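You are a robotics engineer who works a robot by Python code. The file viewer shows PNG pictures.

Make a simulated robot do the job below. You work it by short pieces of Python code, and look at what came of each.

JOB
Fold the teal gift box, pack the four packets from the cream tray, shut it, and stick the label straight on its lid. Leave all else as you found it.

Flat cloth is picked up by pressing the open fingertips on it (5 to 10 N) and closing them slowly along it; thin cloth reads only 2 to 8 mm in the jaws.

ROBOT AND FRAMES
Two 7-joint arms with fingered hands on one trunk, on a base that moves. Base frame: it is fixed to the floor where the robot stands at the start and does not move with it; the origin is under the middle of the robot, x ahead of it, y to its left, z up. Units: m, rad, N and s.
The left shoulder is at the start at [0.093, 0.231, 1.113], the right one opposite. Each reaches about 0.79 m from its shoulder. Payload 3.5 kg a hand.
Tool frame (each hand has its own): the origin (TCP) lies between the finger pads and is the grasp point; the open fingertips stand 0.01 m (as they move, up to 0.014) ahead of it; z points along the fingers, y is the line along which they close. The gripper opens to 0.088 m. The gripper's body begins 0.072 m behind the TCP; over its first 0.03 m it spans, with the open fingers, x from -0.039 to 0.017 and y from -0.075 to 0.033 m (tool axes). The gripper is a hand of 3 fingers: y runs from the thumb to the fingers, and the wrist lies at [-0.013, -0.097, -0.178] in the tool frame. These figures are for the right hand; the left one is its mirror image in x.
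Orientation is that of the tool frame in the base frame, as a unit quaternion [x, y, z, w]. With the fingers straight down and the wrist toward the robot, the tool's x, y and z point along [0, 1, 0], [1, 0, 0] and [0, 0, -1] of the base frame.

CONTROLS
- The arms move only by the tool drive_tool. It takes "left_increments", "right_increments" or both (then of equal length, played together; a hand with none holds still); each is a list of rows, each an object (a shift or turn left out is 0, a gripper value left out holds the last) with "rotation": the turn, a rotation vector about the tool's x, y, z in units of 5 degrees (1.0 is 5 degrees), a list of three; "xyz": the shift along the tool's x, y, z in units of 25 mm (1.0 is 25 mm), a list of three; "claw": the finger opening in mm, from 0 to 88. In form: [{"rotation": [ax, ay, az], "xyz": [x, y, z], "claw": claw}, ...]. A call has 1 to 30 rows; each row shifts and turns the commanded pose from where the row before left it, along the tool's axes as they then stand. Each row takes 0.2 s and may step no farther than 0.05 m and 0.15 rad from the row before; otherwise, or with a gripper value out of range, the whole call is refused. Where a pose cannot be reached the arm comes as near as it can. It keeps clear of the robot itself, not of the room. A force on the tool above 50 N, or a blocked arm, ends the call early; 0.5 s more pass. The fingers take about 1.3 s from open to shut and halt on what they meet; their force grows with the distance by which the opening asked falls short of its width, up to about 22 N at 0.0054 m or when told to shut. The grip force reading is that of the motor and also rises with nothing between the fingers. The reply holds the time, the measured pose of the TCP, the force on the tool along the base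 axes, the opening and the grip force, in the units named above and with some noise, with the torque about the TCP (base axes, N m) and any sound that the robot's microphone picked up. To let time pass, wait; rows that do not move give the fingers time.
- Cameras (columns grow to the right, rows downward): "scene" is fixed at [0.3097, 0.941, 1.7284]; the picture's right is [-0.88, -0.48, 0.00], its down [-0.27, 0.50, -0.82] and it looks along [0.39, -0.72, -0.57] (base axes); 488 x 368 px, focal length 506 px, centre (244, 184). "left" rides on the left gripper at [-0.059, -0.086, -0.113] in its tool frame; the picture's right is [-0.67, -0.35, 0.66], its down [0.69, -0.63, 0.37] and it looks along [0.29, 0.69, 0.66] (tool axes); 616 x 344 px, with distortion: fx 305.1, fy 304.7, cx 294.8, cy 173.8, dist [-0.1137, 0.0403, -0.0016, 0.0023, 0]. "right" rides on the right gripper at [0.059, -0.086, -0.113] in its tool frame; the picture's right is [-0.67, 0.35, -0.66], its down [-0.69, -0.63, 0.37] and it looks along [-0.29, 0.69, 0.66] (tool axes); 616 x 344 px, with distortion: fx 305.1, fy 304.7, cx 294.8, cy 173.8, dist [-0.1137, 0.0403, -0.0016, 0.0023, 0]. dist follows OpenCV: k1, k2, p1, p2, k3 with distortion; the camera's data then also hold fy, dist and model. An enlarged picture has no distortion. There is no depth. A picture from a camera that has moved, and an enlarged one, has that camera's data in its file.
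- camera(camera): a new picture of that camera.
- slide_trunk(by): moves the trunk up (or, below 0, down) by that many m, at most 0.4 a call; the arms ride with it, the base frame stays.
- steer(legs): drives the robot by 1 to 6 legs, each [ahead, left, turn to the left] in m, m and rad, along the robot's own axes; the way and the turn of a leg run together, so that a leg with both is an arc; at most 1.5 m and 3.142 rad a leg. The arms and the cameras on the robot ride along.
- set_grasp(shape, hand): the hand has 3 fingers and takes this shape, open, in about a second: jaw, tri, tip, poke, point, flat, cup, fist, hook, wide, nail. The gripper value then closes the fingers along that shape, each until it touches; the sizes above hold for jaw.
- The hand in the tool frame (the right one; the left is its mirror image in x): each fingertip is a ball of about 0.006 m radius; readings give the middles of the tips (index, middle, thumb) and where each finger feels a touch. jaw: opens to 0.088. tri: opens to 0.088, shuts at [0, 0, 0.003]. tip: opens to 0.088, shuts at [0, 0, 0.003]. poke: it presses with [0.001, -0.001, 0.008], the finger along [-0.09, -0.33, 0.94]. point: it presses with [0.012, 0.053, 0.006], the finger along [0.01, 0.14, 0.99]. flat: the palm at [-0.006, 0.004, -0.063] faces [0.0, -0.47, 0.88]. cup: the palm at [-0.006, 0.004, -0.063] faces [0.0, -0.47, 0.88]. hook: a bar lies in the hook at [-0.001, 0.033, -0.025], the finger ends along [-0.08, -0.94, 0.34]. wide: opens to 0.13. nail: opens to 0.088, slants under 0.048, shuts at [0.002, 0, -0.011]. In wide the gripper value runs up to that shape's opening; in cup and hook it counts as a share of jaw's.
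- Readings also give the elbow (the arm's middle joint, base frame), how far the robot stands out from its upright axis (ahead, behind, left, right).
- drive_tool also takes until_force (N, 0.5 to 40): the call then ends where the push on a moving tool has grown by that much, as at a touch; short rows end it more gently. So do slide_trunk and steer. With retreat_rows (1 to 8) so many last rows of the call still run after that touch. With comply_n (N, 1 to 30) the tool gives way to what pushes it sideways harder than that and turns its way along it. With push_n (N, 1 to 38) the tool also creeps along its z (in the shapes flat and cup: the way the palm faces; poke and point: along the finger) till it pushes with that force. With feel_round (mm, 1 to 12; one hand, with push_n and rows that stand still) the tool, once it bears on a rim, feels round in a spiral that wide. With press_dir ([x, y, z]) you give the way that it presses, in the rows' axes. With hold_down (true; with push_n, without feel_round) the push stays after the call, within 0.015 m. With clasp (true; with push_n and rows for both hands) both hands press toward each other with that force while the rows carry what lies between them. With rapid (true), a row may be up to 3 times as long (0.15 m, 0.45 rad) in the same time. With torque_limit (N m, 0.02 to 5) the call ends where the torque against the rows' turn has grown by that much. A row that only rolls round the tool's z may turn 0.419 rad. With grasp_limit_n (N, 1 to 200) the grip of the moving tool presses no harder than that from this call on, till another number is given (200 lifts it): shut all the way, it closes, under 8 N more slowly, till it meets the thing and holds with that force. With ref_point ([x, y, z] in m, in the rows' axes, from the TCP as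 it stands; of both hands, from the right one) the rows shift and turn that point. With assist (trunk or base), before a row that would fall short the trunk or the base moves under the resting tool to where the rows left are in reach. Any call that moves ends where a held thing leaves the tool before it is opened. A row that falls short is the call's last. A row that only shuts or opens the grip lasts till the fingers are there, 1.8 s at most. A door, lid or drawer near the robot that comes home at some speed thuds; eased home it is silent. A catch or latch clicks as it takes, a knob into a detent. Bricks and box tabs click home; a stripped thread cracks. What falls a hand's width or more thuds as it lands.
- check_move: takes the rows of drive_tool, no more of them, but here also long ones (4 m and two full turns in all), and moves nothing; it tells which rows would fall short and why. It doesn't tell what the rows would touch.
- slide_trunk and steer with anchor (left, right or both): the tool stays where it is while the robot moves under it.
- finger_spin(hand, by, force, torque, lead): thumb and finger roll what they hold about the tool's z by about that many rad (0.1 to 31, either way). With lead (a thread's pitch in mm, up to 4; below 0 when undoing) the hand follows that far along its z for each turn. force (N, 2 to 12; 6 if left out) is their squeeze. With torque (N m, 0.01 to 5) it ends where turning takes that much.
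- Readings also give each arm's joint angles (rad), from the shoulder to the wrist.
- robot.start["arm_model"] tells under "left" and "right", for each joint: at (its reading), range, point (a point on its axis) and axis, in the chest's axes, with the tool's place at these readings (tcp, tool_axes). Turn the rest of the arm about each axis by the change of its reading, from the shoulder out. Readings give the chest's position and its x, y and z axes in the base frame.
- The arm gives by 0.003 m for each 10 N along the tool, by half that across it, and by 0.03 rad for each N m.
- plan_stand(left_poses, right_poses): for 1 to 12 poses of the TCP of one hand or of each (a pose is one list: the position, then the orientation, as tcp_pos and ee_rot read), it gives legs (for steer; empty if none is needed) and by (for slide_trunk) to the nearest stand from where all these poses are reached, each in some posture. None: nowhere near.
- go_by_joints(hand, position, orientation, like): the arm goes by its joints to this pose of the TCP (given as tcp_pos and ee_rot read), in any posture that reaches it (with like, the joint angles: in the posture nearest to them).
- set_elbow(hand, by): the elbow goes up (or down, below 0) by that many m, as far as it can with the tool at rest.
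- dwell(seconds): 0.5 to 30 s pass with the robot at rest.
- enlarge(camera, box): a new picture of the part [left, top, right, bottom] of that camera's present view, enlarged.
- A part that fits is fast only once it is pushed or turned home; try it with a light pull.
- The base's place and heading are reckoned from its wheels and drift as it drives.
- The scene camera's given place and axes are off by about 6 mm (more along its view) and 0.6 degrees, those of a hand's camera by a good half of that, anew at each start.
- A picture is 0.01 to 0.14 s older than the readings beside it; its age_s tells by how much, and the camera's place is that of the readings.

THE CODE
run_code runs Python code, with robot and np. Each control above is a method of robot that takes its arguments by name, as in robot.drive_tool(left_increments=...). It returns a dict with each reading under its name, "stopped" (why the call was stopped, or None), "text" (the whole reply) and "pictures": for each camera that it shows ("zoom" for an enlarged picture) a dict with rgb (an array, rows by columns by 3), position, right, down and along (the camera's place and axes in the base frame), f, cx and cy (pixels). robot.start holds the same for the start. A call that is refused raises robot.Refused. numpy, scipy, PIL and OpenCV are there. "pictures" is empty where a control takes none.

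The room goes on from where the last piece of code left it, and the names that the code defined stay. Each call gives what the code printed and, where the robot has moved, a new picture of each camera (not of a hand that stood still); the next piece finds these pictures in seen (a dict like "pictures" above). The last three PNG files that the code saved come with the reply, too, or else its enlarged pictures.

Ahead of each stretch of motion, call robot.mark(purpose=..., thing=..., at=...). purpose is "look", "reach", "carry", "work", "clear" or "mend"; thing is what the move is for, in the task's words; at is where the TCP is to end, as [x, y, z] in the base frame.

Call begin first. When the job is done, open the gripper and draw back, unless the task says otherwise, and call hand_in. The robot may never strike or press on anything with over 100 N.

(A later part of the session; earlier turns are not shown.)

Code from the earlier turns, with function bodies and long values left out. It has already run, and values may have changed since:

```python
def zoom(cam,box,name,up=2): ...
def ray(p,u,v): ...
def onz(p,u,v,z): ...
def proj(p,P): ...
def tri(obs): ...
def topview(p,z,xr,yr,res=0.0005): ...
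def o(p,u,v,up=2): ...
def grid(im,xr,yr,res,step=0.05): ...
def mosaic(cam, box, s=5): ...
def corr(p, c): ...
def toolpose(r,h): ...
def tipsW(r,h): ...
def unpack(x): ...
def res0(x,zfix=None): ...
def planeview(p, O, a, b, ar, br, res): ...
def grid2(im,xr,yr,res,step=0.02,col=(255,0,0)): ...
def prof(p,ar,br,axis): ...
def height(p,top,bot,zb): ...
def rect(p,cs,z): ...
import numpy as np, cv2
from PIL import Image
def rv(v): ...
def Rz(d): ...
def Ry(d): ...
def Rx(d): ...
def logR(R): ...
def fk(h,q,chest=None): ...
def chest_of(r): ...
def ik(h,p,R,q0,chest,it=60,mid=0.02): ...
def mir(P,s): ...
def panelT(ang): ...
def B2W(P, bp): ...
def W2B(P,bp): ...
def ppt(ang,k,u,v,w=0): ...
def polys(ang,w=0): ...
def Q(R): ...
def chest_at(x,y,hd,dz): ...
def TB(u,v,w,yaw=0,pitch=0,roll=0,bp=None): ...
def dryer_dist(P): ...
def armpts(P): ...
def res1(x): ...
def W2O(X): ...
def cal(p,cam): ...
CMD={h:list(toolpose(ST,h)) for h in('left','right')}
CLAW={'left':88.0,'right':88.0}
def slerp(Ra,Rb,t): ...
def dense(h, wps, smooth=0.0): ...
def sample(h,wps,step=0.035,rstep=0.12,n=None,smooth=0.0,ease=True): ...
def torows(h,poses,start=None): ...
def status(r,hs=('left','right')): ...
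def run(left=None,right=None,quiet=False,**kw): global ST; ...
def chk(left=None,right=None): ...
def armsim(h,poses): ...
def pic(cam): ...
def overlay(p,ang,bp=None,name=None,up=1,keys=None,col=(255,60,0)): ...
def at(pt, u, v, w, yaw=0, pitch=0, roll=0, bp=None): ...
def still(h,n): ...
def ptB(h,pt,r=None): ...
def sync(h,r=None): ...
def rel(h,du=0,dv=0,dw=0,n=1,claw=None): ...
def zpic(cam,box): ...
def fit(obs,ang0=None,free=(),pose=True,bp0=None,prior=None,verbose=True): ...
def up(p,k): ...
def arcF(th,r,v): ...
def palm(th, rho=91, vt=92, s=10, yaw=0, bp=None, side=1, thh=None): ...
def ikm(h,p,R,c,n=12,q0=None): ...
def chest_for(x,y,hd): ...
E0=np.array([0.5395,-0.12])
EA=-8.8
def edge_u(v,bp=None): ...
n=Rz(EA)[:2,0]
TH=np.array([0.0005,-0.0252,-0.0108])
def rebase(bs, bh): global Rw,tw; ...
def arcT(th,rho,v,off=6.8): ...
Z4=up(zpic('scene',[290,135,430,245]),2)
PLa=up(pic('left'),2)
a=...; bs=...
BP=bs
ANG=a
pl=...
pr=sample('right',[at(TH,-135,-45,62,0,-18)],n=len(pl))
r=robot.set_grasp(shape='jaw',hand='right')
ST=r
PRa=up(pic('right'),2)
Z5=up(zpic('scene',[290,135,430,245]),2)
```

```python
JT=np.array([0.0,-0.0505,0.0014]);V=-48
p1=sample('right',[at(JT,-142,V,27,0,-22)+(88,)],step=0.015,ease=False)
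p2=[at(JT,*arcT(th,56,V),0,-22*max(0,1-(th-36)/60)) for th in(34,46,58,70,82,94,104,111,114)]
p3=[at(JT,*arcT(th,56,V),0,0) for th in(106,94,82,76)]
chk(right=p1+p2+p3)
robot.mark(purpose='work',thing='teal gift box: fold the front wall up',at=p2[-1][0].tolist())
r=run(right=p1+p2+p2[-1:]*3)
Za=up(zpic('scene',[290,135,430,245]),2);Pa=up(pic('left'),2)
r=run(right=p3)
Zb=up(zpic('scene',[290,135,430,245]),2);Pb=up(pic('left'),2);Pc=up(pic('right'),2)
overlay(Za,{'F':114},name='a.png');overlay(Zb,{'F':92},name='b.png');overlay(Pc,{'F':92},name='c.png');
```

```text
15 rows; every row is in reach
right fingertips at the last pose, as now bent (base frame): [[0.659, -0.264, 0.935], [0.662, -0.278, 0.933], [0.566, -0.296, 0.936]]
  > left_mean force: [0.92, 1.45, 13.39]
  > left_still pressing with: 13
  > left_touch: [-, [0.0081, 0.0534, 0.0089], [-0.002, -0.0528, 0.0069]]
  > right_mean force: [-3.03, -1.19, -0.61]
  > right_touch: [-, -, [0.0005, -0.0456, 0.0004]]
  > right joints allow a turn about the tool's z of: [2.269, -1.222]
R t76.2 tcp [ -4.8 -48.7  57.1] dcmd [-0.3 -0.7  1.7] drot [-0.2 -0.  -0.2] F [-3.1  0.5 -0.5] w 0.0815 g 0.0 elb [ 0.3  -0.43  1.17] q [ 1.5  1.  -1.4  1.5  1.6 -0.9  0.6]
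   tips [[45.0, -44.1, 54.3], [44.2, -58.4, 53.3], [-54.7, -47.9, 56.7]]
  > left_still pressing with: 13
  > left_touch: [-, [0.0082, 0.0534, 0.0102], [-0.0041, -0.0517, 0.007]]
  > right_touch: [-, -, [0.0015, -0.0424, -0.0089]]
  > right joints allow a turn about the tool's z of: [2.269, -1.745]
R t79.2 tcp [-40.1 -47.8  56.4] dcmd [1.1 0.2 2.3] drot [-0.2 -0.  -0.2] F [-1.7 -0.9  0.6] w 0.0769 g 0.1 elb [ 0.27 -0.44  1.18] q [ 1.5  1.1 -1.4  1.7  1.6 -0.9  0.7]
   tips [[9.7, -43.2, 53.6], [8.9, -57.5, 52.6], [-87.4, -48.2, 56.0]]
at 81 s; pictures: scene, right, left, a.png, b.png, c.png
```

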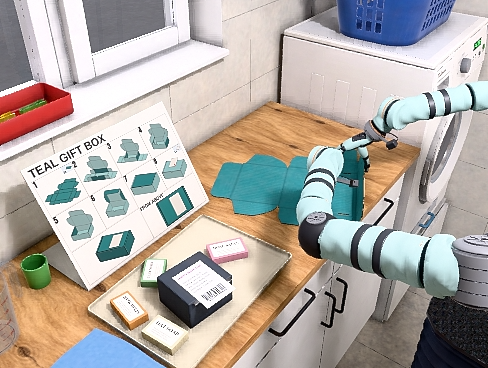

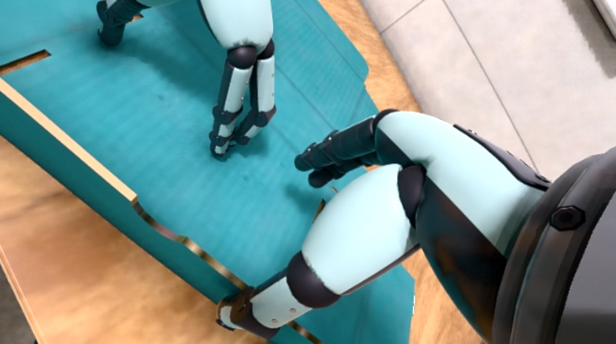

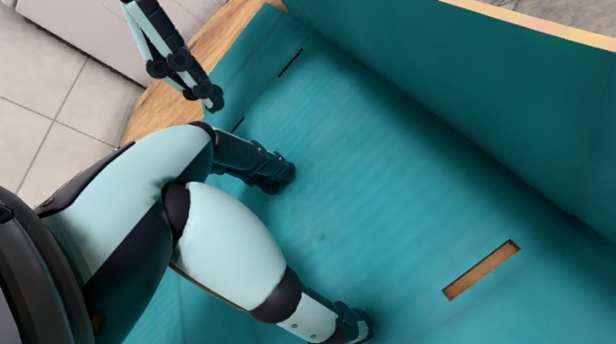

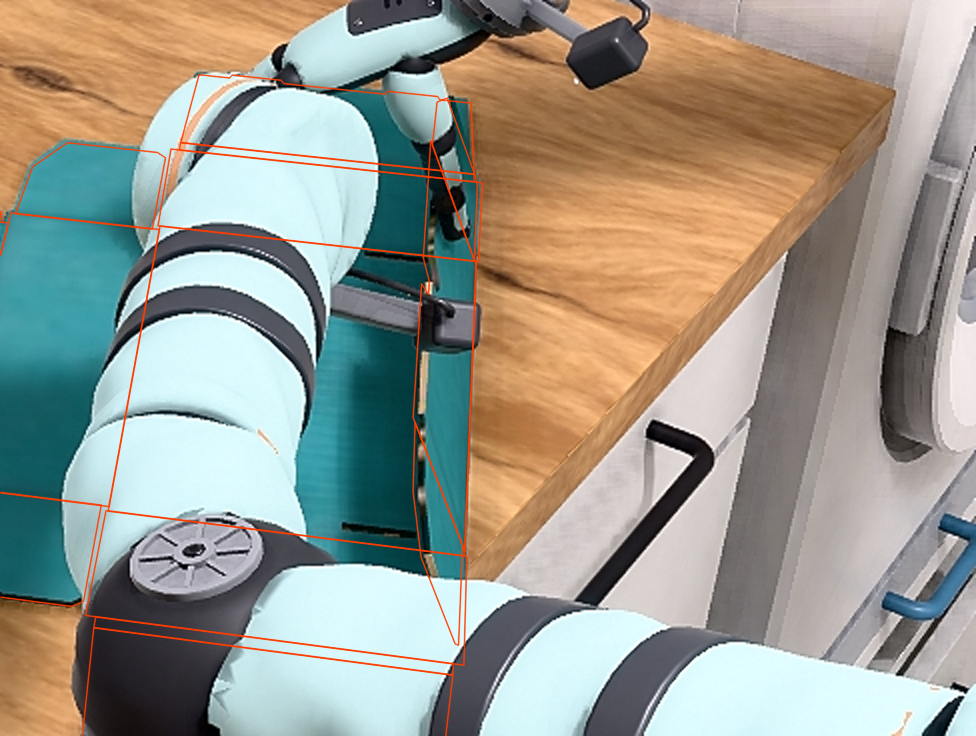

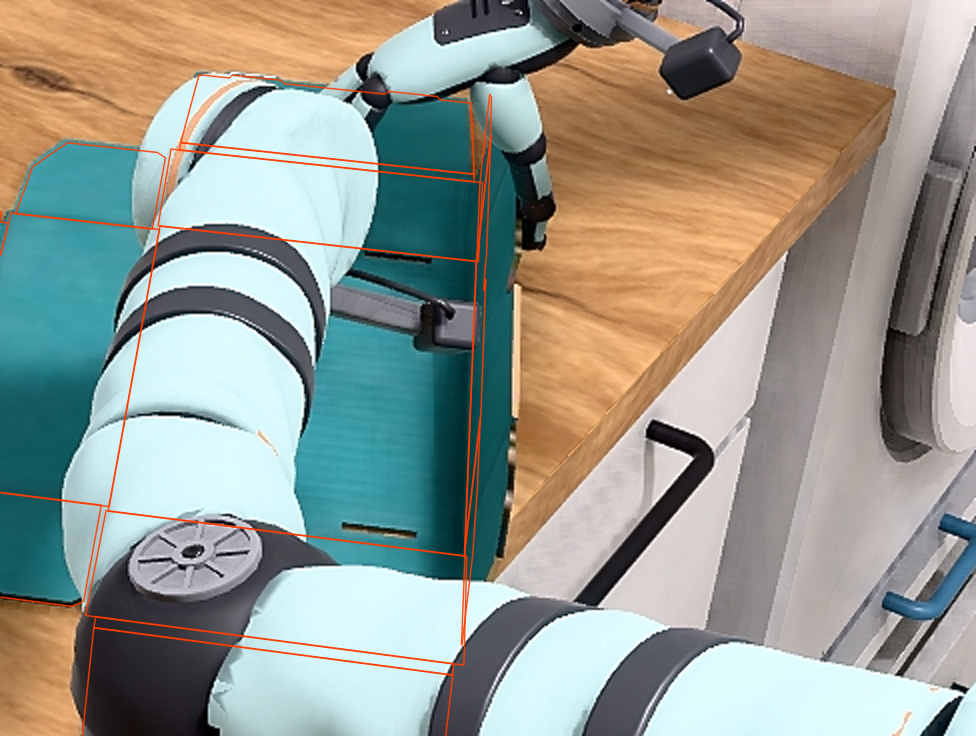

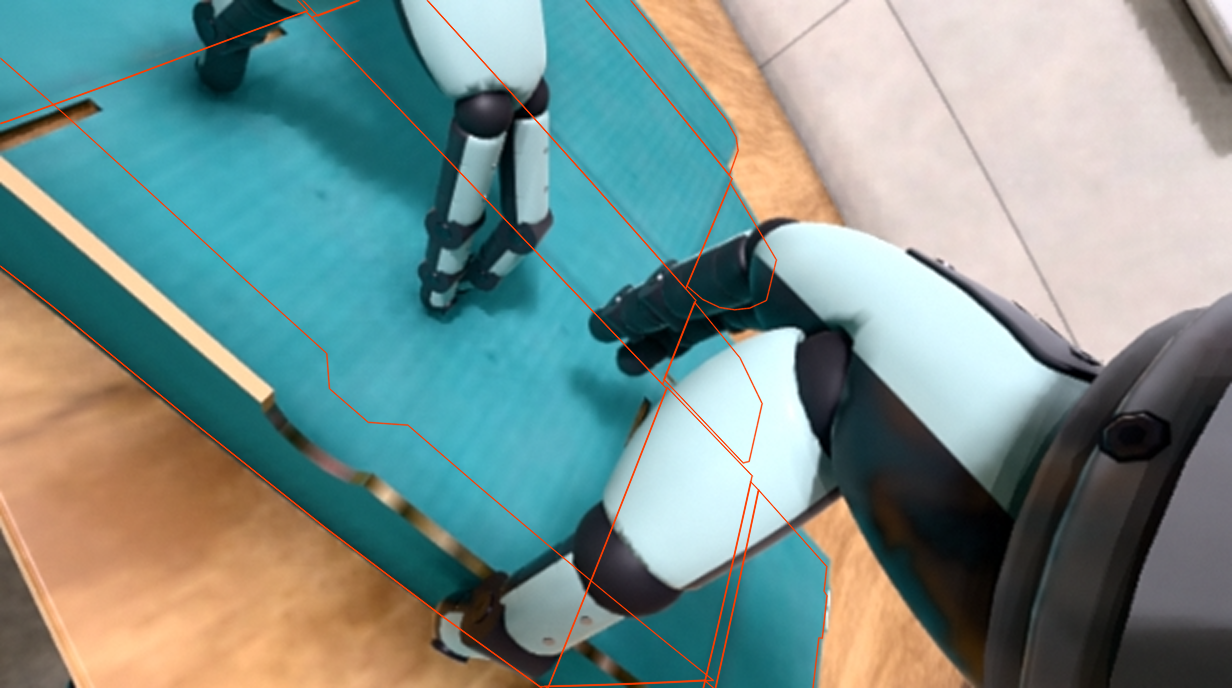

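```python
fit([(Za,'F',(-140,106,0),423,414)],{'F':110},free=('F',),pose=False)
fit([(Zb,'F',(-140,106,0),516,417),(Zb,'F',(-140,10,0),518,286),(Pc,'F',(-140,10,0),268,396)],{'F':80},free=('F',),pose=False)
r=robot.dwell(seconds=1.5);ST=r;status(r);print(r['right_fingertips'],Rz(BP[2]).T@np.array(r['right_mean force']))
```

```text
pose [ 0.6401 -0.225  16.4357  0.8806] d  ang {'F': 110.5} res [0.1 0.4]
pose [ 0.6401 -0.225  16.4357  0.8806] d  ang {'F': 80.7} res [-0.3  0.7  0.1 -0.8  1.2  1.5]
  > left_mean force: [1.15, -0.01, 13.82]
  > left_still pressing with: 13
  > left_touch: [-, [0.0085, 0.0515, 0.0108], [-0.002, -0.0517, 0.0072]]
  > right_mean force: [-1.27, -0.18, -0.07]
  > right_touch: [-, -, [0.0002, -0.0414, -0.0062]]
L t84.6 tcp [13.  45.7 10.3] dcmd [-0.5 -1.5  0.3] drot [-0.   0.1  0.1] F [ 1.  -0.7 14.5] w 0.0779 g 0.1 elb [0.53 0.2  1.08] q [ 1.4  0.4 -1.1  1.2  1.5 -1.   0.4]
   tips [[8.0, -3.4, 9.0], [21.8, -3.5, 9.2], [12.3, 92.5, 8.6]]
R t84.6 tcp [-40.2 -48.1  56.1] dcmd [ 1.  -0.1  2. ] drot [-0.2 -0.  -0.2] F [-0.7  0.4 -0.2] w 0.0766 g 0.1 elb [ 0.27 -0.44  1.18] q [ 1.5  1.1 -1.4  1.7  1.6 -0.9  0.7]
   tips [[9.6, -43.5, 53.3], [8.9, -57.8, 52.3], [-85.9, -47.8, 55.7]]
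[[0.0048, 0.0498, 0.0027], [-0.0095, 0.0491, 0.0038], [0.0002, -0.0457, 0.0004]] [-1.269   0.1867 -0.07  ]
at 85 s; pictures: scene
```

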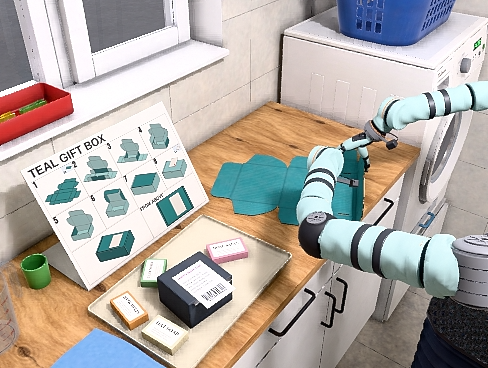

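```python
JT2=np.array([0.0,-0.047,0.0007])
p2=[at(JT2,*arcT(th,57,V),0,0) for th in(90,104,118,130,137,140)]
p3=[at(JT2,*arcT(th,57,V),0,0) for th in(130,114,98,84,74,70)]
robot.mark(purpose='work',thing='teal gift box: crease the front wall',at=p2[-1][0].tolist())
r=run(right=p2+p2[-1:]*3)
Za=up(zpic('scene',[290,135,430,245]),2);Pa=up(pic('left'),2)
r=run(right=p3)
Zb=up(zpic('scene',[290,135,430,245]),2);Pb=up(pic('left'),2);Pc=up(pic('right'),2)
overlay(Za,{'F':138},name='a.png');overlay(Zb,{'F':90},name='b.png');overlay(Pc,{'F':90},name='c.png');
```

```text
> left_mean force: [1.17, -0.52, 13.34]
  > left_still pressing with: 13
  > left_touch: [-, [0.0078, 0.0531, 0.0096], [-0.0025, -0.0523, 0.007]]
  > right_mean force: [-2.61, -0.56, 2.02]
  > right_touch: [-, -, [0.0013, -0.0456, 0.0042]]
  > right joints allow a turn about the tool's z of: [2.094, -1.047]
R t88.0 tcp [ 13.8 -48.4  45.5] dcmd [-0.9 -0.4  2.9] drot [-0.2  0.1 -0.2] F [-2.1  1.   2.8] w 0.0785 g 0.0 elb [ 0.32 -0.41  1.16] q [ 1.5  0.9 -1.4  1.4  1.6 -0.9  0.5]
   tips [[63.6, -43.8, 42.6], [62.9, -58.1, 41.5], [-34.5, -48.8, 44.9]]
  > left_still pressing with: 13
  > left_touch: [-, [0.008, 0.0518, 0.0087], [-0.0039, -0.0517, 0.007]]
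  > right_touch: [-, -, [0.0006, -0.0396, -0.0112]]
  > right joints allow a turn about the tool's z of: [2.269, -1.92]
R t91.1 tcp [-50.9 -49.1  53.8] dcmd [-0.4 -1.1  1.8] drot [-0.1 -0.1 -0.2] F [-0.6 -0.3 -0.4] w 0.0848 g 0.1 elb [ 0.26 -0.45  1.18] q [ 1.5  1.1 -1.4  1.7  1.6 -0.9  0.7]
   tips [[-1.1, -44.5, 51.1], [-1.9, -58.8, 50.0], [-102.3, -50.2, 53.2]]
at 93 s; pictures: scene, right, a.png, b.png, c.png
```

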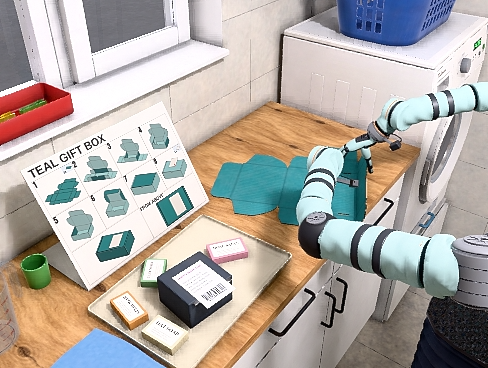

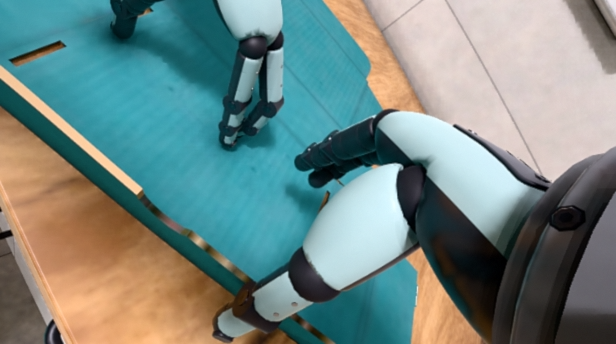

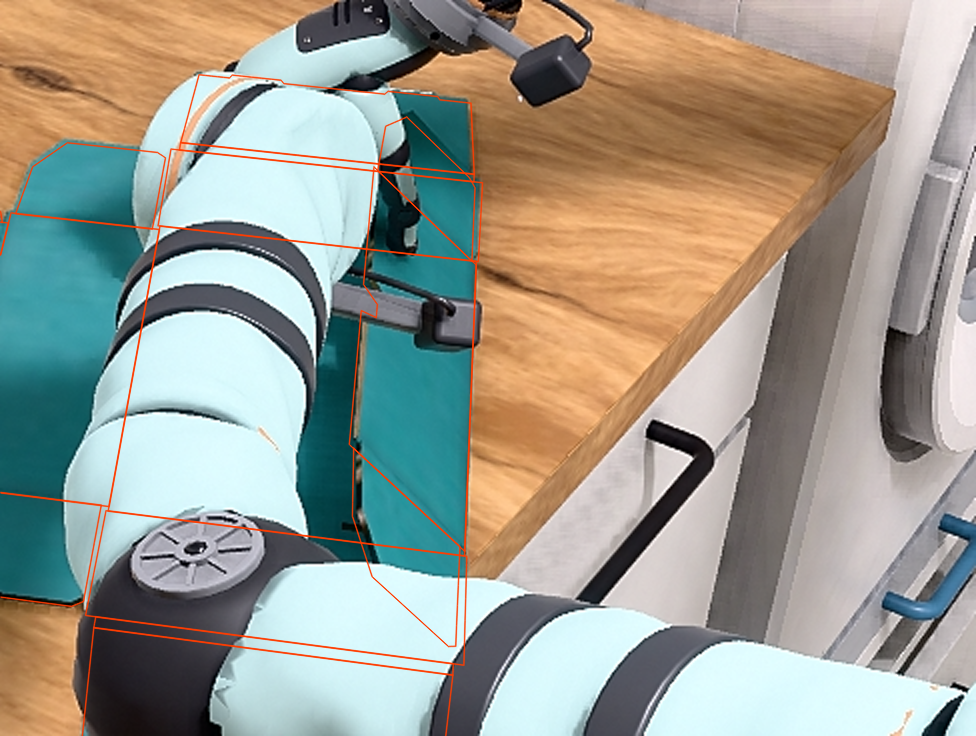

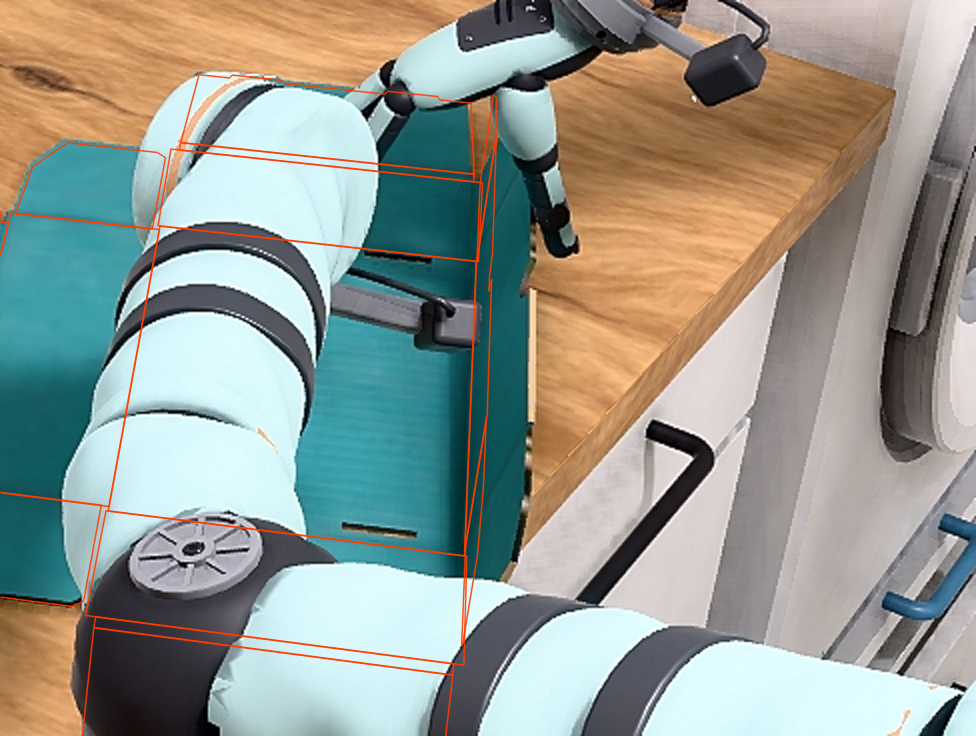

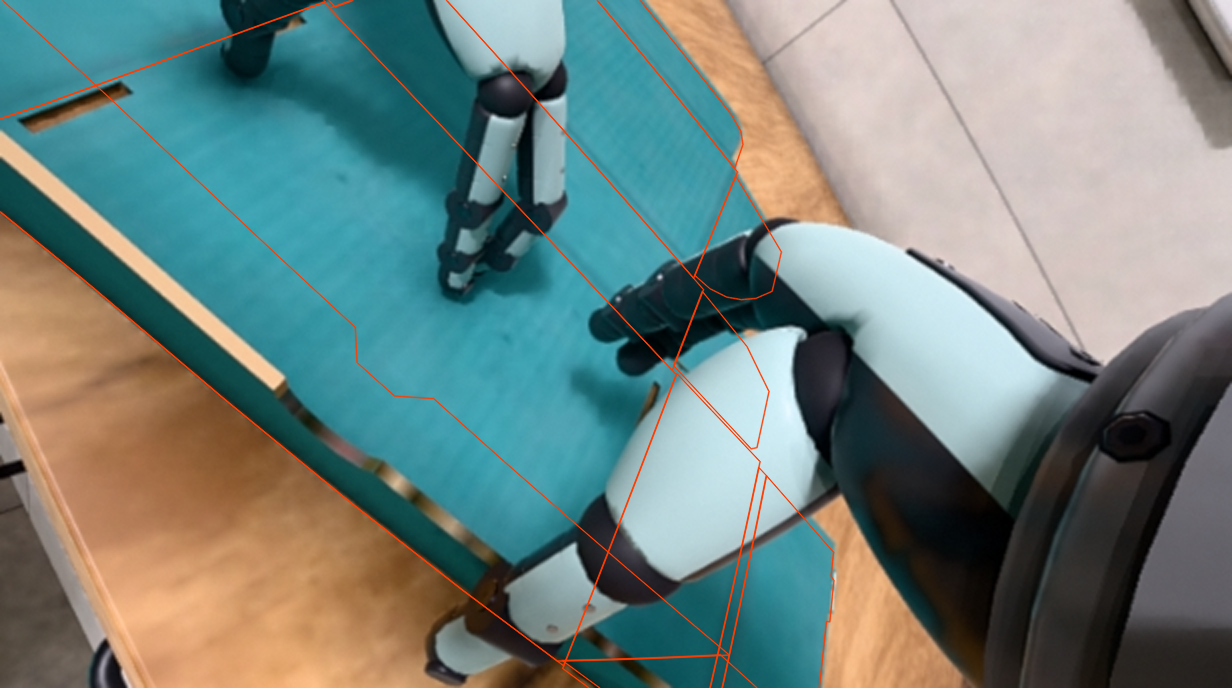

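```python
fit([(Za,'F',(-140,106,0),358,444)],{'F':130},free=('F',),pose=False)
fit([(Zb,'F',(-140,106,0),531,423),(Zb,'F',(-140,10,0),533,290),(Pc,'F',(-140,10,0),282,386)],{'F':80},free=('F',),pose=False)
r=robot.dwell(seconds=1.5);ST=r;status(r,('right',));print(r['right_fingertips'],Rz(BP[2]).T@np.array(r['right_mean force']))
Zb=up(zpic('scene',[290,135,430,245]),2);overlay(Zb,{'F':75},name='b.png');
```

```text
pose [ 0.6401 -0.225  16.4357  0.8806] d  ang {'F': 135.2} res [-1.  -1.6]
pose [ 0.6401 -0.225  16.4357  0.8806] d  ang {'F': 75.3} res [ 0.1  0.2  0.1 -0.6  1.3  1.3]
  > left_mean force: [0.8, 0.39, 13.68]
  > left_still pressing with: 13
  > left_touch: [-, [0.0077, 0.0522, 0.0088], [-0.0041, -0.0522, 0.007]]
  > right_mean force: [-0.07, 0.04, 0.11]
R t96.4 tcp [-50.7 -49.1  53.5] dcmd [-0.2 -1.1  1.5] drot [-0.1 -0.1 -0.2] F [-0.3 -0.1 -0.3] w 0.0815 g 0.1 elb [ 0.26 -0.45  1.18] q [ 1.5  1.1 -1.4  1.7  1.6 -0.9  0.7]
   tips [[-0.9, -44.4, 50.8], [-1.6, -58.7, 49.7], [-100.6, -49.5, 52.0]]
[[0.0048, 0.0498, 0.0027], [-0.0095, 0.0491, 0.0038], [-0.0006, -0.0499, 0.0014]] [-0.0558  0.0582  0.11  ]
at 97 s; pictures: scene, b.png
```

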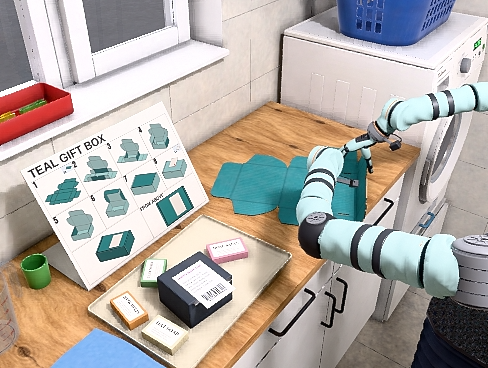

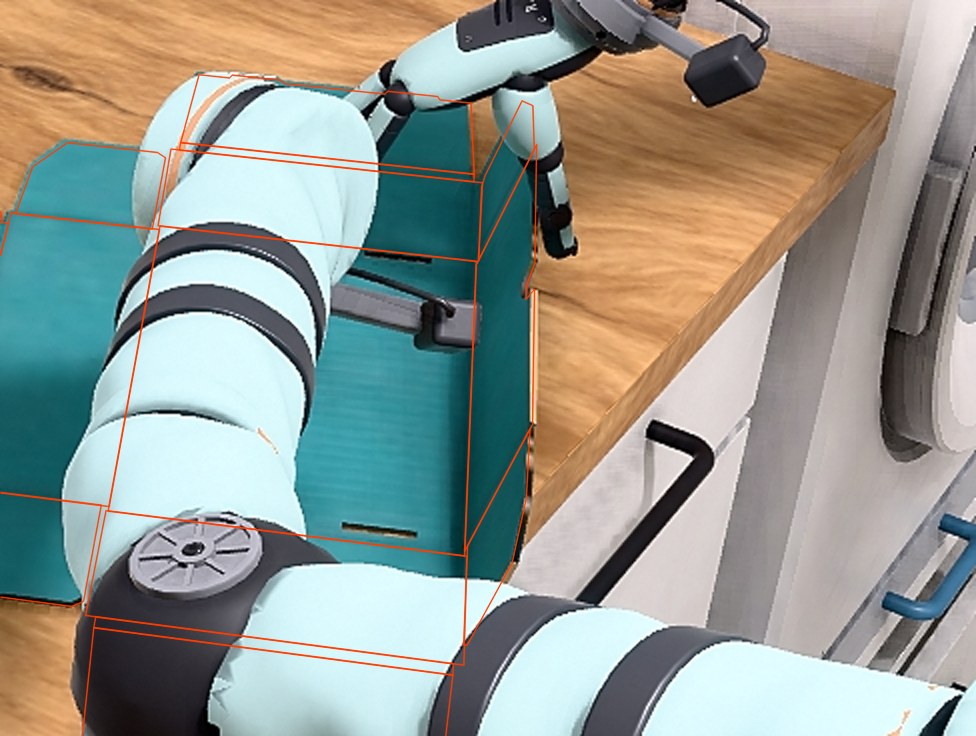

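```python
sync('right')
JT2=np.array([0.0,-0.048,0.001])
p2=[at(JT2,*arcT(th,57,V),0,0) for th in(82,98,114,130,143,152,156.5)]
p3=[at(JT2,*arcT(th,57,V),0,0) for th in(148,133,117,101,88,80)]
robot.mark(purpose='work',thing='teal gift box: crease the front wall',at=p2[-1][0].tolist())
r=run(right=p2+p2[-1:]*2)
Za=up(zpic('scene',[290,135,430,245]),2)
r=run(right=p3)
Zb=up(zpic('scene',[290,135,430,245]),2);Pc=up(pic('right'),2)
overlay(Za,{'F':155},name='a.png');overlay(Zb,{'F':90},name='b.png');overlay(Pc,{'F':90},name='c.png');
```

```text
> left_mean force: [2.09, 0.0, 12.31]
  > left_still pressing with: 13
  > left_touch: [-, [0.0078, 0.0531, 0.0105], [-0.0035, -0.051, 0.0075]]
  > right_mean force: [-6.8, -1.75, 12.52]
  > right_touch: [-, -, [-0.0013, -0.0545, 0.0014]]
  > right joints allow a turn about the tool's z of: [1.571, -0.873]
R t100.3 tcp [ 24.2 -45.2  34.6] dcmd [-1.7  2.8  4.6] drot [-0.5  0.9  0.2] F [-10.5  -0.   12.9] w 0.0868 g 0.1 elb [ 0.33 -0.4   1.15] q [ 1.5  0.8 -1.4  1.3  1.7 -0.9  0.5]
   tips [[74.0, -40.2, 31.0], [73.3, -54.5, 29.9], [-32.4, -46.4, 37.6]]
  > left_still pressing with: 13
  > left_touch: [-, [0.0081, 0.0517, 0.0092], [-0.004, -0.0512, 0.007]]
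  > right joints allow a turn about the tool's z of: [2.269, -1.745]
R t102.8 tcp [-39.4 -47.   55.1] dcmd [ 0.8  1.  -0.9] drot [0.  0.  0.2] F [-0.2 -0.   0.9] w 0.086 g 0.1 elb [ 0.27 -0.45  1.17] q [ 1.5  1.1 -1.4  1.7  1.6 -0.9  0.6]
   tips [[10.4, -42.0, 52.4], [9.8, -56.3, 51.3], [-88.9, -46.6, 52.7]]
at 104 s; pictures: scene, right, a.png, b.png, c.png
```

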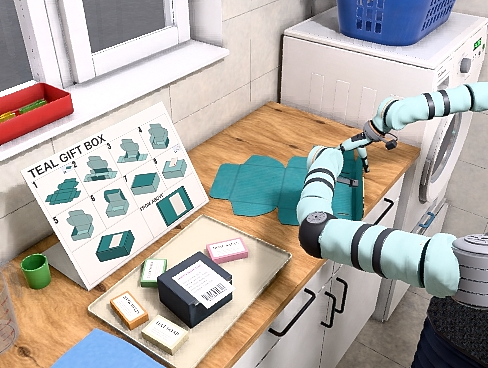

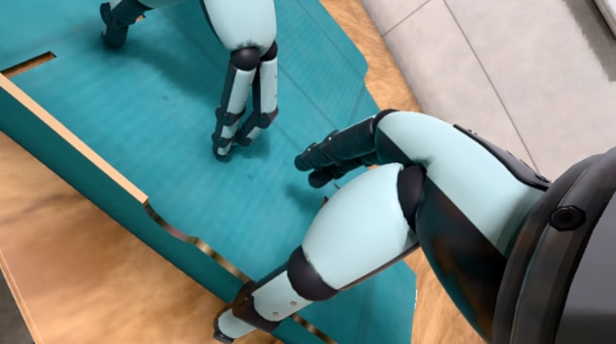

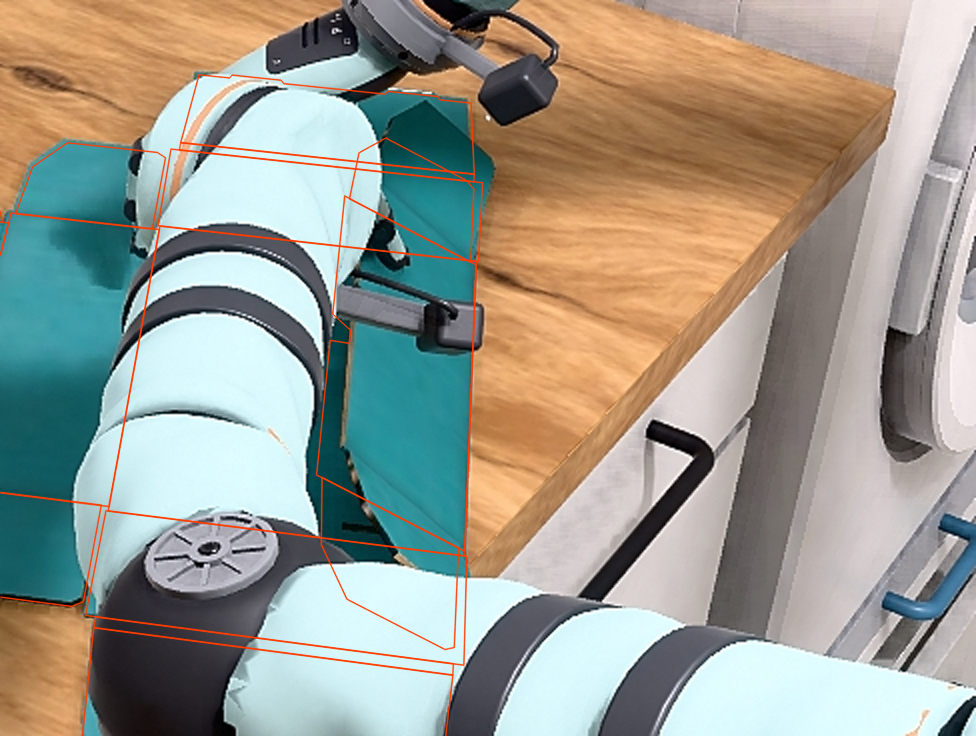

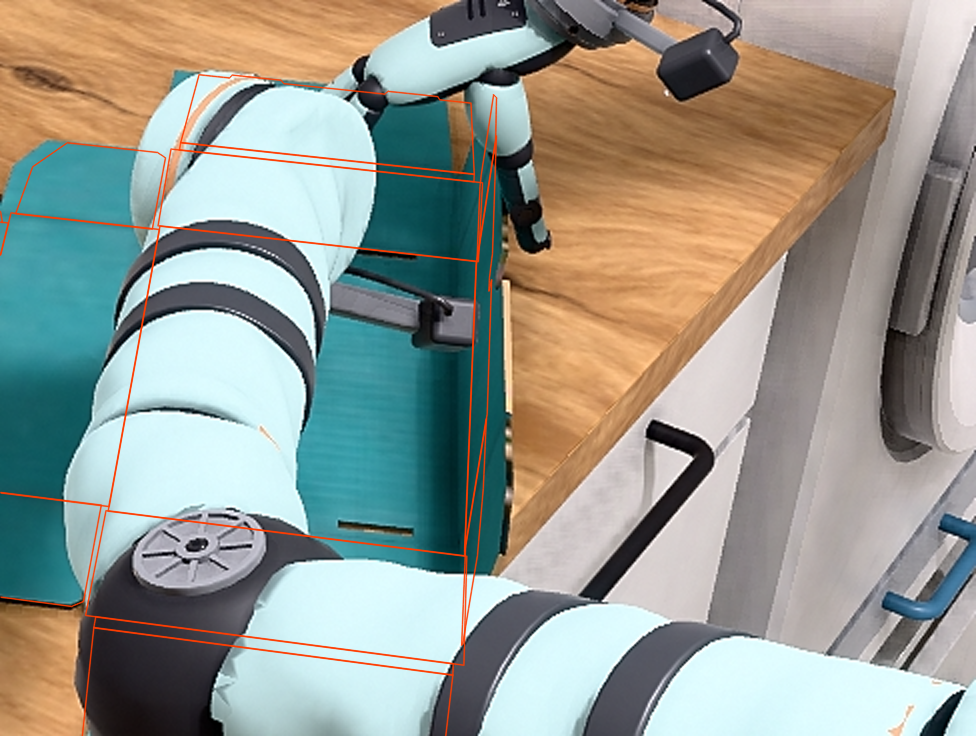

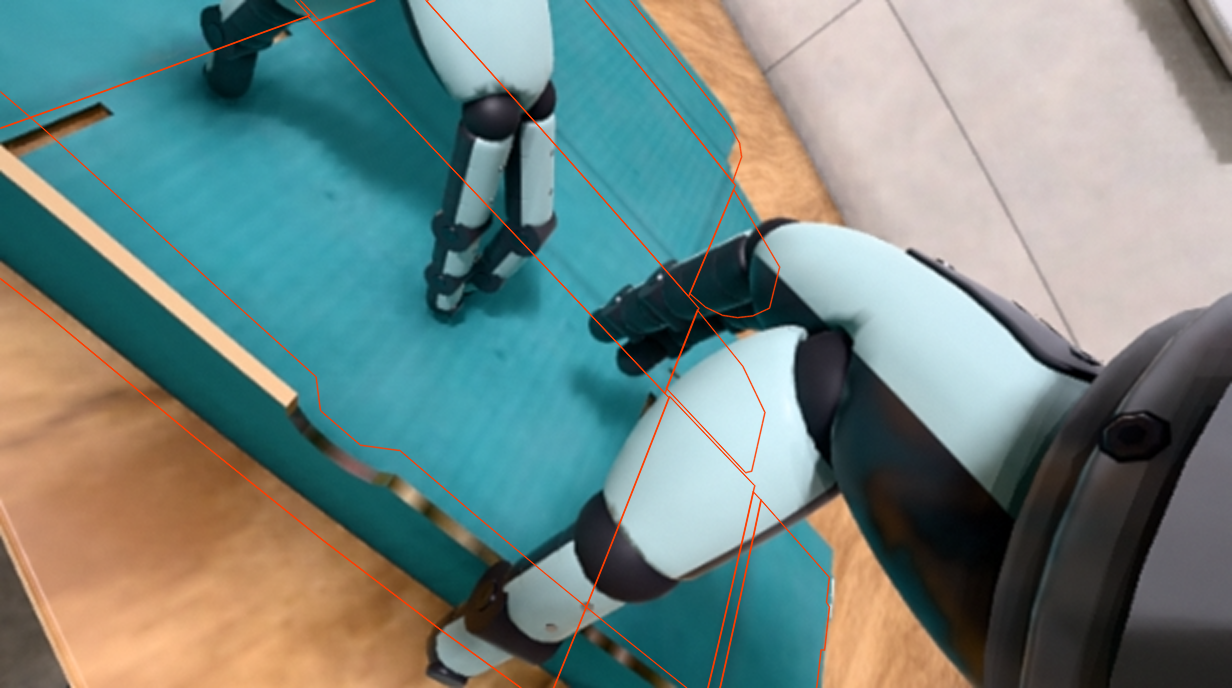

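```python
fit([(Za,'F',(-140,106,0),342,448)],{'F':140},free=('F',),pose=False)
PLa=up(pic('left'),2);Z5=up(zpic('scene',[200,120,430,280]),2);Z6=up(zpic('scene',[340,140,400,235]),2)
Image.fromarray(PLa['rgb']).save('a.png');Image.fromarray(Z5['rgb']).save('b.png');Image.fromarray(Z6['rgb']).save('c.png')
```

```text
pose [ 0.6401 -0.225  16.4357  0.8806] d  ang {'F': 140.9} res [0.2 0.3]
at 107 s; pictures: a.png, b.png, c.png
```

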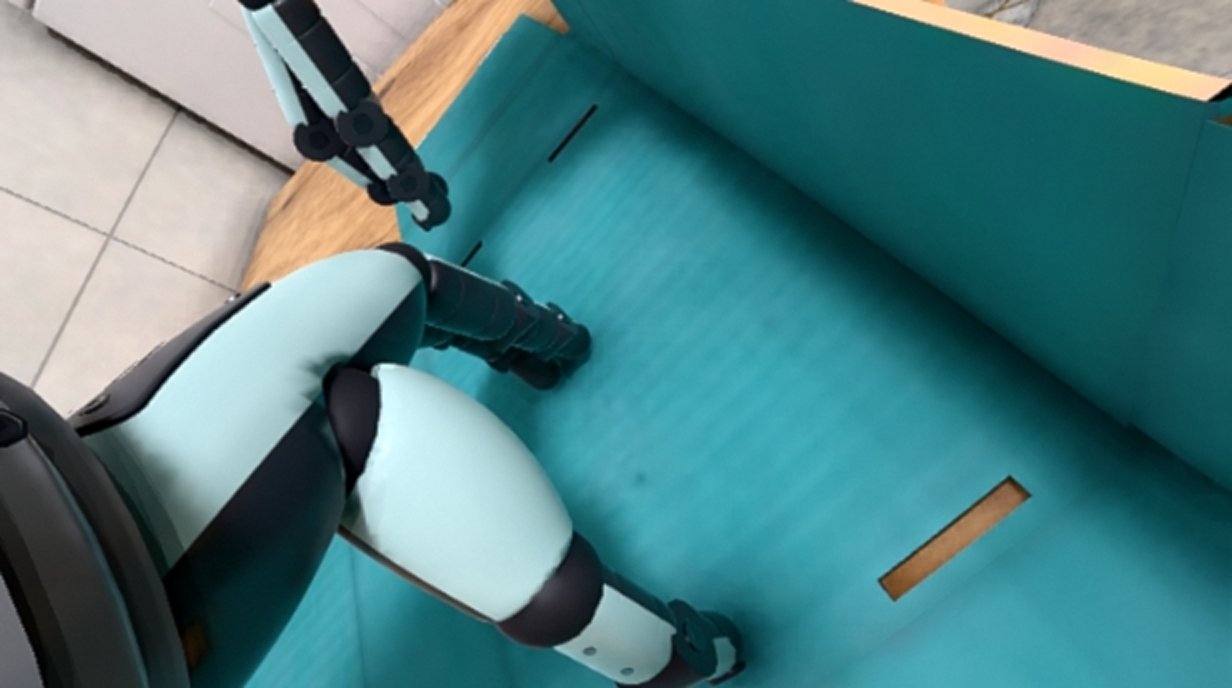

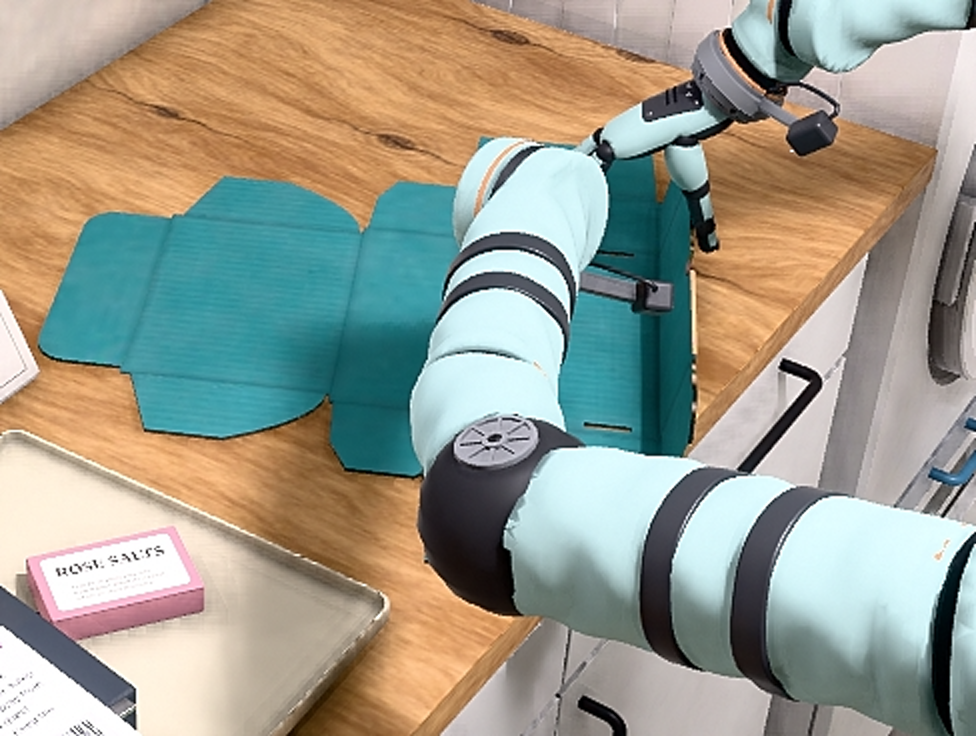

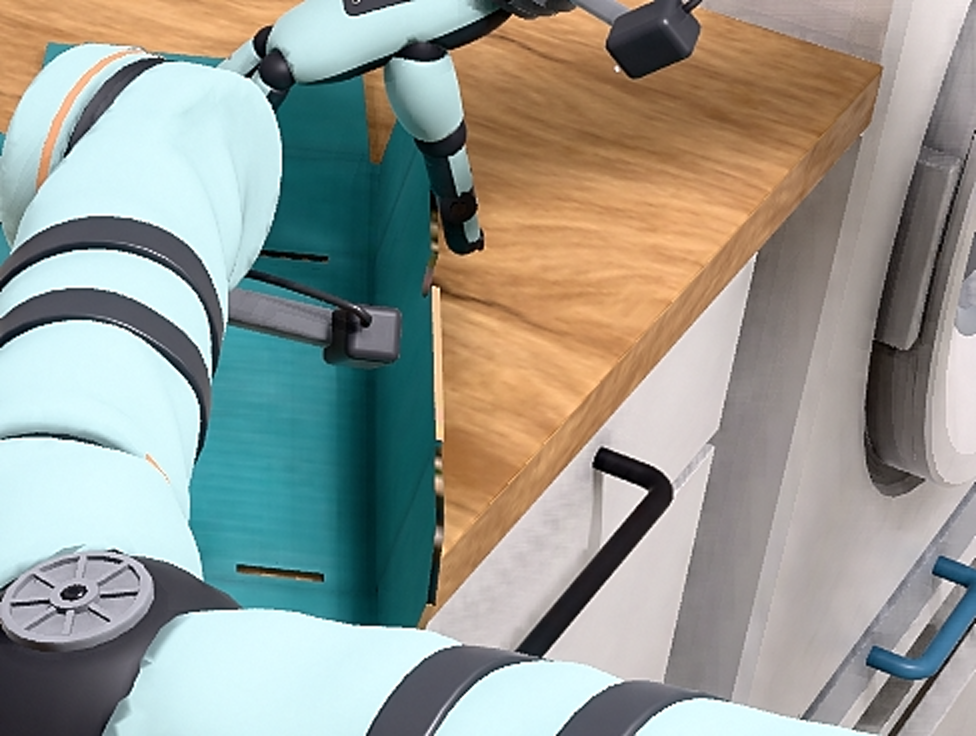

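```python
BP,ANG=fit([(Z5,'base',(253,157,.8),145,429),(Z5,'base',(253,-157,.8),224,177),(Z5,'base',(66,-250,.8),482,137),(Z6,'base',(-38,102.3,.8),281,573),(Z6,'F',(-140,106,0),439,439),(Z6,'F',(-140,10,0),437,287),(PLa,'base',(-38,102.3,.8),954,538),(PLa,'base',(-38,-102.3,.8),573,132),(PLa,'base',(-66,-250,.8),521,14),(PLa,'F',(-140,106,0),1222,88),(Pc,'F',(-140,10,0),292,402)],{'F':80},free=('F',),prior=300)
print(W2B(tipsW(ST,'left'),BP),W2B(tipsW(ST,'right'),BP))
```

```text
pose [ 0.6452 -0.2251 18.044   0.8806] d [ 5.1 -0.1  1.6] ang {'F': 80.1} res [-0.6  0.3 -0.2 -0.7 -1.5 -0.  -0.2  0.1 -0.2  0.1 -0.9 -1.3  0.9  0.5  1.9  1.2  3.1  0.2  1.2  0.8  2.1  3.1]
[[ 4.2674 -2.147   8.946 ]
 [18.2587 -2.6967  8.2578]
 [ 9.0324 93.0773  8.2278]] [[  4.4144 -40.5492  52.3554]
 [  3.3724 -54.8283  51.2554]
 [-94.9577 -42.3717  52.6554]]
at 107 s; pictures: none, as the robot has not moved
```

```python
FT={'left':np.array([0.002,0.089,-0.016]),'right':np.array([-0.002,0.089,-0.016])}
def flatR(f,N):
    f=np.array(f,float);f/=np.linalg.norm(f);n=np.array(N,float);n=n-f*(n@f);n/=np.linalg.norm(n)
    y=0.883*f-0.47*n;z=0.47*f+0.883*n;y/=np.linalg.norm(y);z-=y*(z@y);z/=np.linalg.norm(z)
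    return np.stack([np.cross(y,z),y,z],1)
def flat(h,tip,f,N,bp=None):
    bp=bp or BP;R=Rz(bp[2])@flatR(f,N);return B2W(tip,bp)-R@FT[h],R
def backpose(th,rho=52,v=85,e=20,yw=0,bp=None,thn=None,off=6.8):
    t=np.radians(th);rh=np.array([np.cos(t),0,np.sin(t)]);N=np.array([-np.sin(t),0,np.cos(t)])
    tn=np.radians(th if thn is None else thn)
    f=Rz(yw)@np.array([0,-np.cos(np.radians(e)),-np.sin(np.radians(e))])
    return flat('left',np.array([71.6,v,0])+rho*rh-off*N,f,[-np.sin(tn),0,np.cos(tn)],bp)
cn=np.array([0.566,-0.215]);cn=cn+n*((E0-cn)@n+0.047);BPn=[cn[0],cn[1],EA,BP[3]];print(BPn)
chN=chest_of(ST);rb=ST['robot x, y, heading']
seq=[backpose(15,e=33,thn=30,yw=10,bp=BPn),backpose(40,e=25,thn=50,yw=10,bp=BPn),backpose(65,e=22,thn=70,yw=8,bp=BPn),backpose(90,e=20,yw=5,bp=BPn),backpose(115,e=20,thn=105,bp=BPn),backpose(138,e=22,thn=120,bp=BPn)]
TR=[TB(-81,-30,52,0,-10,bp=BPn),TB(-12,-25,9,90,0,25,bp=BPn),TB(-12,-25,9,90,0,-25,bp=BPn),at(TH,-60,-243,-9,45,-18,bp=BPn),at(TH,120,-160,30,45,0,bp=BPn)]
for st in [(rb[0],rb[1],np.degrees(rb[2])),(0.165,0.02,-17),(0.165,-0.03,-13)]:
    c=chest_for(*st);print(st);q=np.array([1.4,0.8,-1.3,1.3,2.0,-0.8,2.0])
    for p,R in seq:
        q,e,P=ik('left',p,R,q,c,120,mid=0.005);print(' l',p.round(2),'err %.3f'%e,q.round(1),P[3].round(2),P[5].round(2))
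    for p,R in TR:
        q,e,P=ik('right',p,R,ST['right_joint angles'],c,120);print(' r',p.round(2),'err %.3f'%e,q.round(1),P[3].round(2),W2B(P[5],BPn).round(0),'dry %.2f'%dryer_dist(armpts(P)).min())
```

```text
[np.float64(0.5722043877690853), np.float64(-0.21596048997307138), -8.8, np.float64(0.8806445960604489)]
(0.1049, 0.0547, np.float64(-17.074142294898532))
 l [ 0.68 -0.12  0.97] err 0.000 [ 1.1  0.5 -0.8  0.9  2.7 -1.2  1.4] [0.51 0.26 1.02] [0.73 0.08 0.98]
 l [ 0.65 -0.1   0.97] err 0.000 [ 1.   0.5 -0.7  0.9  2.7 -1.4  1.1] [0.5  0.25 1.01] [0.73 0.09 0.97]
 l [ 0.63 -0.09  0.97] err 0.000 [ 1.1  0.5 -0.6  0.9  2.7 -1.6  0.9] [0.51 0.25 1.01] [0.74 0.08 0.99]
 l [ 0.61 -0.07  0.96] err 0.000 [ 1.   0.5 -0.6  1.   2.6 -1.7  0.7] [0.51 0.26 1.01] [0.73 0.08 1.01]
 l [ 0.6  -0.06  0.94] err 0.000 [ 1.1  0.5 -0.6  1.   2.5 -1.8  0.6] [0.51 0.25 1.02] [0.73 0.07 1.02]
 l [ 0.58 -0.06  0.92] err 0.000 [ 1.   0.5 -0.6  1.2  2.4 -1.7  0.5] [0.5  0.27 1.01] [0.71 0.07 1.03]
 r [ 0.49 -0.23  0.93] err 0.000 [ 1.3  1.2 -1.3  2.4  0.9 -1.5  2. ] [ 0.23 -0.47  1.15] [-207.  -43.  210.] dry 0.30
 r [ 0.56 -0.24  0.89] err 0.000 [ 1.3  0.6 -1.1  0.9  2.8 -1.9 -0.5] [ 0.34 -0.37  1.09] [  74. -122.  165.] dry 0.27
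 r [ 0.56 -0.24  0.89] err 0.000 [ 1.2  1.1 -1.2  1.8  1.9 -0.7 -0.9] [ 0.24 -0.46  1.12] [ -76. -122.  176.] dry 0.26
 r [ 0.5  -0.43  0.87] err 0.000 [ 0.6  1.3 -0.7  1.5  2.6 -0.8 -1. ] [ 0.12 -0.49  1.09] [-135. -337.  128.] dry 0.14
 r [ 0.69 -0.38  0.9 ] err 0.000 [ 1.3  0.7 -1.   0.6  2.2 -1.2 -0.6] [ 0.34 -0.38  1.11] [  79. -220.  197.] dry 0.20
(0.165, 0.02, -17)
 l [ 0.68 -0.12  0.97] err 0.000 [ 0.9  0.7 -0.8  1.4  2.6 -1.   1.4] [0.55 0.3  1.01] [0.73 0.08 0.98]
 l [ 0.65 -0.1   0.97] err 0.000 [ 0.8  0.7 -0.7  1.4  2.6 -1.2  1.2] [0.54 0.3  0.99] [0.73 0.09 0.97]
 l [ 0.63 -0.09  0.97] err 0.000 [ 0.9  0.7 -0.7  1.4  2.6 -1.4  1. ] [0.54 0.29 0.99] [0.74 0.08 0.99]
 l [ 0.61 -0.07  0.96] err 0.000 [ 0.8  0.7 -0.6  1.4  2.5 -1.5  0.8] [0.54 0.29 0.99] [0.73 0.08 1.01]
 l [ 0.6  -0.06  0.94] err 0.000 [ 0.9  0.6 -0.6  1.4  2.5 -1.6  0.7] [0.54 0.29 0.99] [0.73 0.07 1.02]
 l [ 0.58 -0.06  0.92] err 0.000 [ 0.8  0.7 -0.6  1.6  2.3 -1.6  0.6] [0.54 0.3  0.99] [0.71 0.07 1.03]
 r [ 0.49 -0.23  0.93] err 0.041 [ 0.6  0.9 -0.7  2.5  1.  -2.1  1.9] [ 0.24 -0.47  0.99] [-182.  -49.  197.] dry 0.29
 r [ 0.56 -0.24  0.89] err 0.000 [ 1.3  0.9 -1.2  1.4  2.7 -1.6 -0.5] [ 0.36 -0.45  1.1 ] [  75. -122.  165.] dry 0.21
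 r [ 0.56 -0.24  0.89] err 0.000 [ 1.2  1.2 -1.4  2.1  1.6 -0.6 -0.6] [ 0.28 -0.51  1.15] [ -76. -122.  176.] dry 0.23
 r [ 0.5  -0.43  0.87] err 0.000 [ 0.4  1.5 -0.7  1.8  2.6 -0.6 -1.2] [ 0.13 -0.53  1.13] [-135. -337.  128.] dry 0.14
 r [ 0.69 -0.38  0.9 ] err 0.000 [ 1.3  1.  -1.2  1.3  2.1 -1.  -0.3] [ 0.33 -0.48  1.12] [  79. -220.  197.] dry 0.17
(0.165, -0.03, -13)
 l [ 0.68 -0.12  0.97] err 0.000 [ 0.9  0.7 -0.8  1.4  2.7 -1.1  1.4] [0.53 0.28 1.01] [0.73 0.08 0.98]
 l [ 0.65 -0.1   0.97] err 0.000 [ 0.9  0.7 -0.7  1.3  2.7 -1.3  1.2] [0.52 0.28 0.99] [0.73 0.09 0.97]
 l [ 0.63 -0.09  0.97] err 0.000 [ 0.9  0.7 -0.7  1.4  2.7 -1.5  1. ] [0.52 0.27 0.99] [0.74 0.08 0.99]
 l [ 0.61 -0.07  0.96] err 0.000 [ 0.9  0.7 -0.6  1.4  2.6 -1.6  0.8] [0.52 0.27 0.99] [0.73 0.08 1.01]
 l [ 0.6  -0.06  0.94] err 0.000 [ 0.9  0.7 -0.6  1.4  2.6 -1.7  0.7] [0.52 0.27 0.99] [0.73 0.07 1.02]
 l [ 0.58 -0.06  0.92] err 0.000 [ 0.8  0.7 -0.6  1.5  2.4 -1.7  0.6] [0.52 0.28 0.99] [0.71 0.07 1.03]
 r [ 0.49 -0.23  0.93] err 0.050 [ 0.6  0.7 -0.8  2.5  1.1 -2.5  2.1] [ 0.28 -0.46  0.94] [-175.  -41.  189.] dry 0.26
 r [ 0.56 -0.24  0.89] err 0.000 [ 1.2  0.9 -1.2  1.5  2.6 -1.5 -0.4] [ 0.39 -0.49  1.1 ] [  75. -122.  165.] dry 0.17
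 r [ 0.56 -0.24  0.89] err 0.000 [ 1.3  1.2 -1.4  2.2  1.3 -0.6 -0.2] [ 0.32 -0.55  1.15] [ -76. -122.  176.] dry 0.18
 r [ 0.5  -0.43  0.87] err 0.000 [ 0.1  1.5 -0.5  2.   2.3 -0.4 -1. ] [ 0.13 -0.58  1.13] [-135. -337.  128.] dry 0.14
 r [ 0.69 -0.38  0.9 ] err 0.000 [ 1.3  1.1 -1.3  1.5  1.9 -0.9 -0.1] [ 0.35 -0.53  1.14] [  79. -220.  197.] dry 0.13
at 107 s; pictures: none, as the robot has not moved
```

```python
sync('right')
PW=np.array([-71.6-51/np.tan(np.radians(80)),-33,51.])
g=TB(*PW,0,-9)
ps=sample('right',[g+(10,)],n=6,ease=False)+[g+(0,)]
robot.mark(purpose='reach',thing='teal gift box front wall',at=g[0].tolist())
r=run(right=ps+ps[-1:],grasp_limit_n=15)
Pc=up(pic('right'),2);overlay(Pc,ANG,name='c.png');
```

```text
> left_mean force: [1.36, 1.67, 13.51]
  > left_still pressing with: 13
  > left_touch: [-, [0.008, 0.0531, 0.01], [-0.0019, -0.051, 0.0067]]
  > right_mean force: [0.78, -0.93, -0.13]
  > right_touch: [[0.0084, 0.0002, 0.0045], [-0.0075, 0.0, 0.0035], [0.0007, -0.0031, 0.0013]]
  > right joints allow a turn about the tool's z of: [1.571, 0.0]
R t110.8 tcp [-80.4 -32.7  51.6] dcmd [0.2 0.3 0.6] drot [-0.2 -0.1 -0.1] F [ 0.9 -1.9  1. ] w 0.0001 g 15.5 elb [ 0.23 -0.47  1.17] q [ 1.3  1.2 -1.3  1.9  1.2 -0.7  0.8]
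   tips [[-76.7, -24.6, 49.1], [-75.8, -40.8, 49.3], [-87.2, -31.2, 47.9]]
at 112 s; pictures: scene, right, c.png
```

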